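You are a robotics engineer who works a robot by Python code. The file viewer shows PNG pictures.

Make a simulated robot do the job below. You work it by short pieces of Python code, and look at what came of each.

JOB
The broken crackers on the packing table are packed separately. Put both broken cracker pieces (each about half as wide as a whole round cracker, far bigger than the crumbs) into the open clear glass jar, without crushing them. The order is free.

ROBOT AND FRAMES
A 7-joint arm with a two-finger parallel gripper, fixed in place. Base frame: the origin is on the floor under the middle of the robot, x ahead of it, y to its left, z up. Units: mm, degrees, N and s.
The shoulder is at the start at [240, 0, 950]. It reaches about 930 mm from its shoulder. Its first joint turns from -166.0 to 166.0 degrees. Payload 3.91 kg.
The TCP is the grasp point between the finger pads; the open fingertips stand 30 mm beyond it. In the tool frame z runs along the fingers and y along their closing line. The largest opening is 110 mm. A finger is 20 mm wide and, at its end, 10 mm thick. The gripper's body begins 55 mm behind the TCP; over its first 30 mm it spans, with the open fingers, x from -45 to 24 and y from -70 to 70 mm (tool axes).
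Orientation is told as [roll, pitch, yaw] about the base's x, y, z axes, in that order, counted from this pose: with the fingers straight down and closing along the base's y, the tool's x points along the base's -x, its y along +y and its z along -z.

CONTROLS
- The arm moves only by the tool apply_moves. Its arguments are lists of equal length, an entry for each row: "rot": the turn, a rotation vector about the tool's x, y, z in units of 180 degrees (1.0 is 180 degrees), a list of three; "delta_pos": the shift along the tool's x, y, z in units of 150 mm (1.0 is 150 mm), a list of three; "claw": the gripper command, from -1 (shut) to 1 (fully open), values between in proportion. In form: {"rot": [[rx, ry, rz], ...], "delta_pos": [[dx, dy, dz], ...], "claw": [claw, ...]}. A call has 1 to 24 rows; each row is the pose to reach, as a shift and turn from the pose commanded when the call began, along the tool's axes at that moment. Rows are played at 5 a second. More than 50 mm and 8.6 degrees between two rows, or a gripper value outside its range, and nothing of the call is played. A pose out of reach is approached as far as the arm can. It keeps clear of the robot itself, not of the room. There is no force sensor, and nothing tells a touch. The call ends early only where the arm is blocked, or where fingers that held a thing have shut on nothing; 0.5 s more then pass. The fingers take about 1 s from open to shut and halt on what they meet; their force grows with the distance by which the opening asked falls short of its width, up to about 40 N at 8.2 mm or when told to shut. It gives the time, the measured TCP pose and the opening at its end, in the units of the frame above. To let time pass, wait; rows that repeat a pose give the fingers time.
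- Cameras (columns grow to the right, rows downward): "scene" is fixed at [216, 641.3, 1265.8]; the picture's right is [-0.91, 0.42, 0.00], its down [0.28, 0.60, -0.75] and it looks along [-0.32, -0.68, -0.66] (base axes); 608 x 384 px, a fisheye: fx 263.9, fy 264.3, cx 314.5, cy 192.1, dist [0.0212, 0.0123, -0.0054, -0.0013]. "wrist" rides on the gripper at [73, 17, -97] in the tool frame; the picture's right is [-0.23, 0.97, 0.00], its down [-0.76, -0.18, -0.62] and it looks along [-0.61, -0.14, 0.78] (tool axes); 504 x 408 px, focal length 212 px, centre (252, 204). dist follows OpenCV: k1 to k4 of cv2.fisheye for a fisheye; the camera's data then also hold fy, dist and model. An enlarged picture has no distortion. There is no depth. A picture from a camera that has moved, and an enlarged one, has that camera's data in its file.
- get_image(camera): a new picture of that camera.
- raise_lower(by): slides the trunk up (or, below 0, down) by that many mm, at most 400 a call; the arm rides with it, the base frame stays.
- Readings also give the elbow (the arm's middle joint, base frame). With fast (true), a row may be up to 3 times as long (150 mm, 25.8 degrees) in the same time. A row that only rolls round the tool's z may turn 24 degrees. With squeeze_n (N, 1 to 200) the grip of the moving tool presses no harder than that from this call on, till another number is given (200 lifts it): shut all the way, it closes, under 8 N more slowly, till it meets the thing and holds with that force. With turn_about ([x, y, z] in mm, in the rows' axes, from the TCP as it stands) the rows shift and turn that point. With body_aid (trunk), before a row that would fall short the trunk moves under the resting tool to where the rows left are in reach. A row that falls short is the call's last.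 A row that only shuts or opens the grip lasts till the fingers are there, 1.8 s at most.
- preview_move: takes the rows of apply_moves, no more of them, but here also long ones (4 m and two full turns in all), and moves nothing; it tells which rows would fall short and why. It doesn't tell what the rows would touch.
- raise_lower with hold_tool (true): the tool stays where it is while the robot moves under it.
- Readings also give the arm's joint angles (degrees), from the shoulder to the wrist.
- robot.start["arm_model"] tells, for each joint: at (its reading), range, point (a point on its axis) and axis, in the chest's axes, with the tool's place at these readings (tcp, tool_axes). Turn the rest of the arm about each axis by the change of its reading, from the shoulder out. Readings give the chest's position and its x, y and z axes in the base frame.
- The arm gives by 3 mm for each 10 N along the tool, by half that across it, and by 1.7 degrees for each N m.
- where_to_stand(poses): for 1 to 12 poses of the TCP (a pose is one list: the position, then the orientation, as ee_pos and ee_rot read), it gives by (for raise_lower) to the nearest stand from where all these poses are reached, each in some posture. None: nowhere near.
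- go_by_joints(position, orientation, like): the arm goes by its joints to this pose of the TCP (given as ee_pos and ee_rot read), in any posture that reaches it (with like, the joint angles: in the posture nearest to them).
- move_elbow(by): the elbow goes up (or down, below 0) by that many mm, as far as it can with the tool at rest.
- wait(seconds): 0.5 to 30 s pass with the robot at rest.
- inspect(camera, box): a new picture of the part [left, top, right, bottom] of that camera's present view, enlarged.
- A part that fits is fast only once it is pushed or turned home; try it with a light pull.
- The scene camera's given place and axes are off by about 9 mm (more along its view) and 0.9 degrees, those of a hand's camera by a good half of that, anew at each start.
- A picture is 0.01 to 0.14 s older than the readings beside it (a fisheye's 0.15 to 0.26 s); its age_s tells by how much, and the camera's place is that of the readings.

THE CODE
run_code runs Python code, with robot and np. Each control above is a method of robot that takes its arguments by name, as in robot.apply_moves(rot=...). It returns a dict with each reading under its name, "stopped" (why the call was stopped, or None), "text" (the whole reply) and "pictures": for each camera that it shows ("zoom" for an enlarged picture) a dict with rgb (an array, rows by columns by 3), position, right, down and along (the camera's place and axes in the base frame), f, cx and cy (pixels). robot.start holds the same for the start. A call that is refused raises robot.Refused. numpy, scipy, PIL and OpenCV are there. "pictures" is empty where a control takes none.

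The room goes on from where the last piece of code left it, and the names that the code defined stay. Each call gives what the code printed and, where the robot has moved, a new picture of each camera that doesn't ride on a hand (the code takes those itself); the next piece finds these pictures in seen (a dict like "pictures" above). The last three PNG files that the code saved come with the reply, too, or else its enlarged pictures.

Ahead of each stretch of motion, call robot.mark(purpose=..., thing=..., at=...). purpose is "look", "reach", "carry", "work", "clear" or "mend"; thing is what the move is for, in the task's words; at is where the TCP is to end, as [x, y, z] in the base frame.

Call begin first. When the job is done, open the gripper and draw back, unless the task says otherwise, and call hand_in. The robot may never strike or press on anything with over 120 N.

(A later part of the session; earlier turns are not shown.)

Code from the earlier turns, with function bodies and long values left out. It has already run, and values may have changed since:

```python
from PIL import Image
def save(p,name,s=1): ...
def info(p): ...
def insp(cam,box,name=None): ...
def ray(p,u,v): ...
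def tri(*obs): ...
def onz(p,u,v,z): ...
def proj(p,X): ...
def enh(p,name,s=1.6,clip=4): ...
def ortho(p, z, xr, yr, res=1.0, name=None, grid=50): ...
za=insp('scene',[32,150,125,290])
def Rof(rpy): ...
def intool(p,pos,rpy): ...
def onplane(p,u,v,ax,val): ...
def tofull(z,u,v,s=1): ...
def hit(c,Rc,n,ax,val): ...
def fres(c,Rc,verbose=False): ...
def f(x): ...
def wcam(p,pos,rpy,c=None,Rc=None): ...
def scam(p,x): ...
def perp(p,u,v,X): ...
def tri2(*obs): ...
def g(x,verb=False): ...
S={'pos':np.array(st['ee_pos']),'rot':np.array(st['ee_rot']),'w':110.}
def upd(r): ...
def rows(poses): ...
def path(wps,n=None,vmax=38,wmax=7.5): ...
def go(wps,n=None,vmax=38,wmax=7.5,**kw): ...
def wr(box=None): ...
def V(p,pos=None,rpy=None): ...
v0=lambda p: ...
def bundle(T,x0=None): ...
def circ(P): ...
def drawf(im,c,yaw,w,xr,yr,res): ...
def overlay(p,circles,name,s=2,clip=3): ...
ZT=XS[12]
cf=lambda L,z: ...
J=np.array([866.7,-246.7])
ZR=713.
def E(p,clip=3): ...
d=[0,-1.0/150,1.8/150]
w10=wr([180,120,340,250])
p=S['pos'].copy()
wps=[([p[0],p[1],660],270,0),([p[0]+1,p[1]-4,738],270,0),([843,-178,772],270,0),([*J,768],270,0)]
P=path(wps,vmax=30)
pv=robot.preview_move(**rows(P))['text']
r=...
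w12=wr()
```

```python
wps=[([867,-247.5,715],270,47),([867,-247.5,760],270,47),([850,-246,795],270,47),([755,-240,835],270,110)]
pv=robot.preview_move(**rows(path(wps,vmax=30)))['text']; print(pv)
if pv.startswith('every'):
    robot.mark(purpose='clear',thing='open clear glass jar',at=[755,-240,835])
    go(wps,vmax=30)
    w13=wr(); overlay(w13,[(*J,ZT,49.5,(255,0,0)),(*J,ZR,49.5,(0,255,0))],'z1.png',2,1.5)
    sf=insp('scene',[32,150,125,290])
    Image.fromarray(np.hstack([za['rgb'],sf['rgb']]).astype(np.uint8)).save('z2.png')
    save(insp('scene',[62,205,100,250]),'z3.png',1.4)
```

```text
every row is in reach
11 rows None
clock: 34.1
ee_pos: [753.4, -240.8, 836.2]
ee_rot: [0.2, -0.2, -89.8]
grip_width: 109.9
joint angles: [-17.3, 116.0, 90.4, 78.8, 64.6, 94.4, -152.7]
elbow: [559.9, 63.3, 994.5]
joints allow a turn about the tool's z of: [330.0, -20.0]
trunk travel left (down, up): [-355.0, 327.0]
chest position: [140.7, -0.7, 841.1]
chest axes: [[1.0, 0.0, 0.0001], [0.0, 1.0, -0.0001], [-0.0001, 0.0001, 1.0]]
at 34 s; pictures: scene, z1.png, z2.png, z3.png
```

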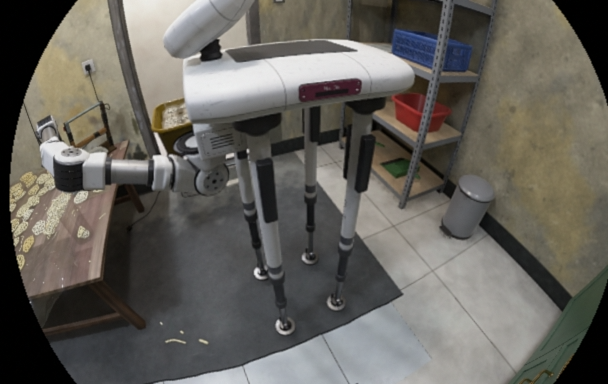

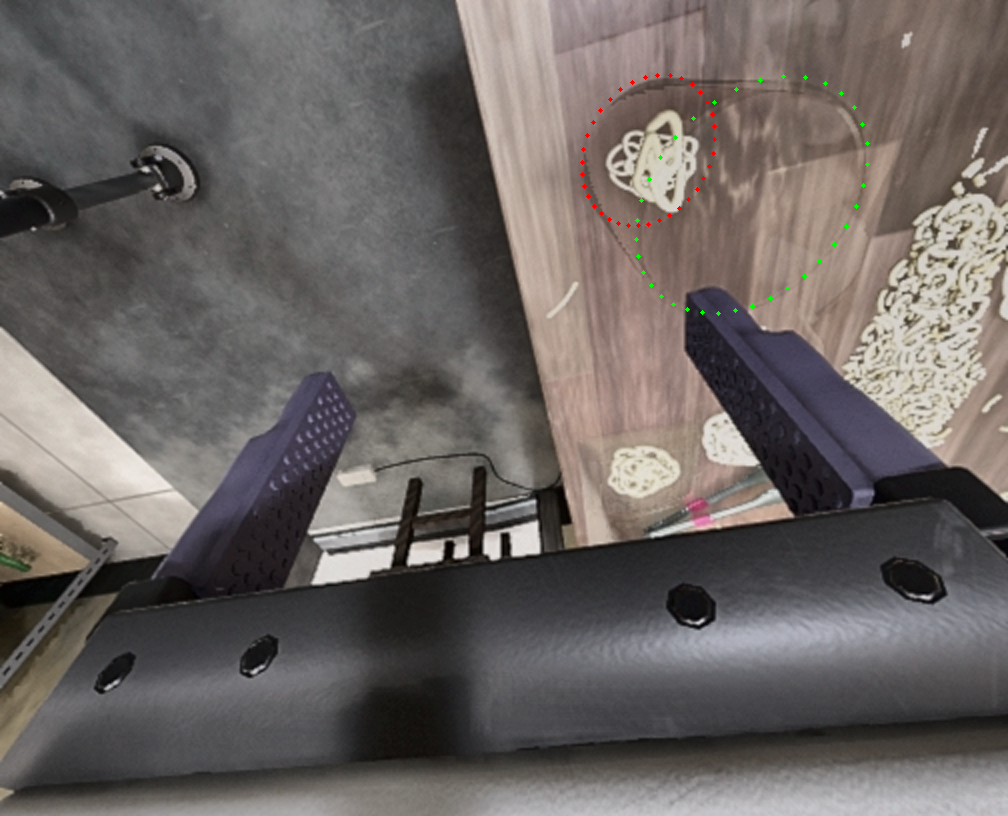

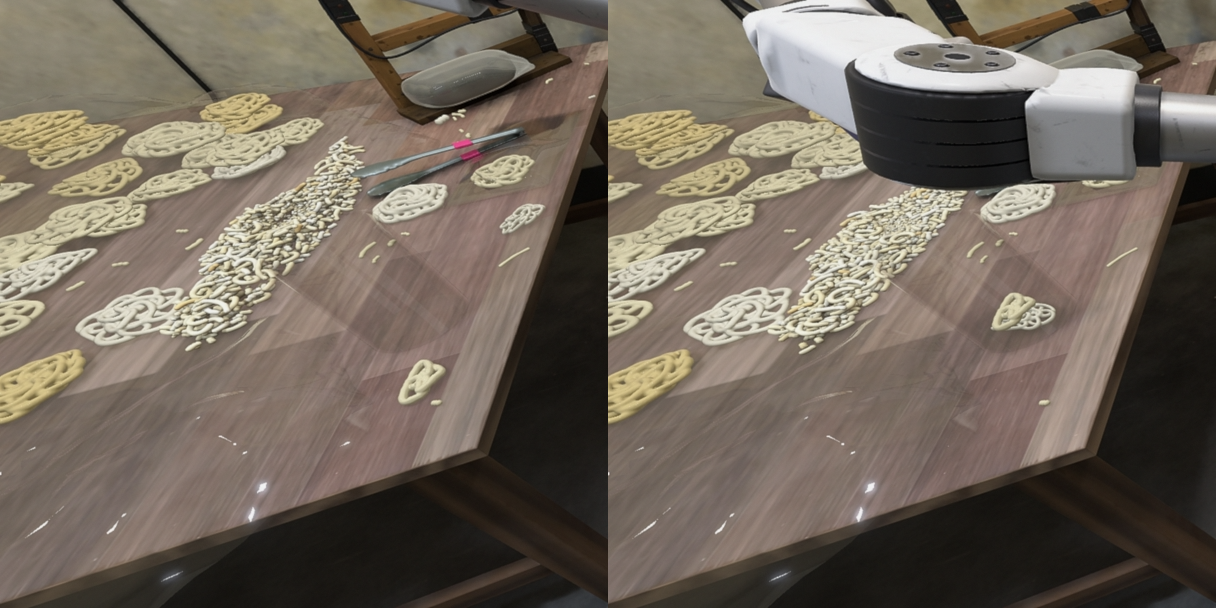

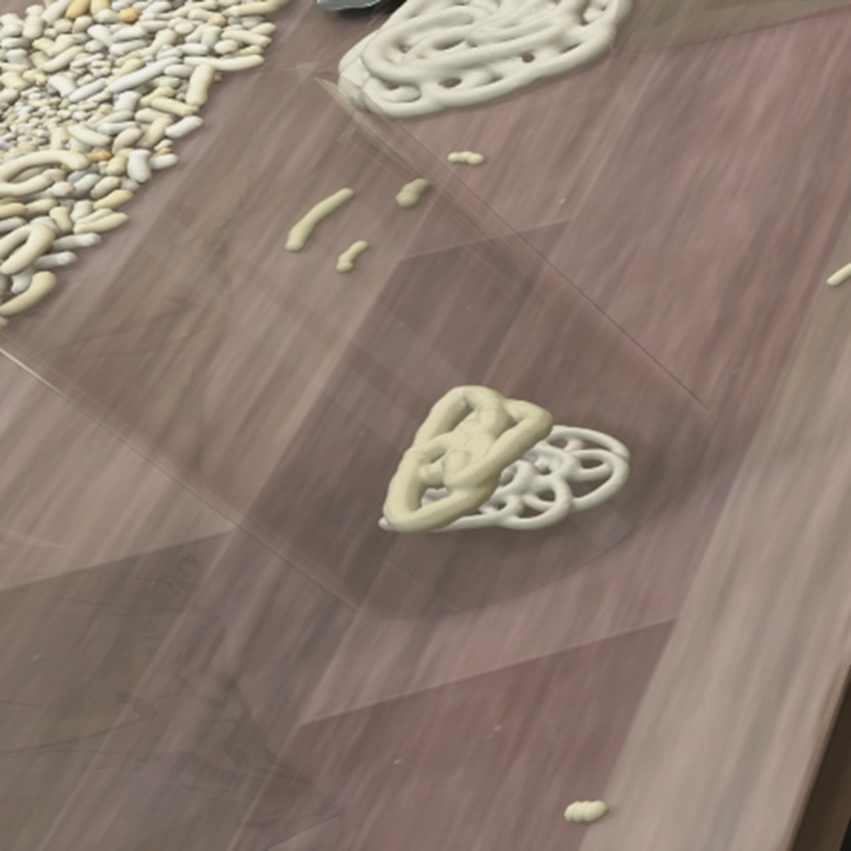

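Request:
hand_in()

```text
Handed in.
```

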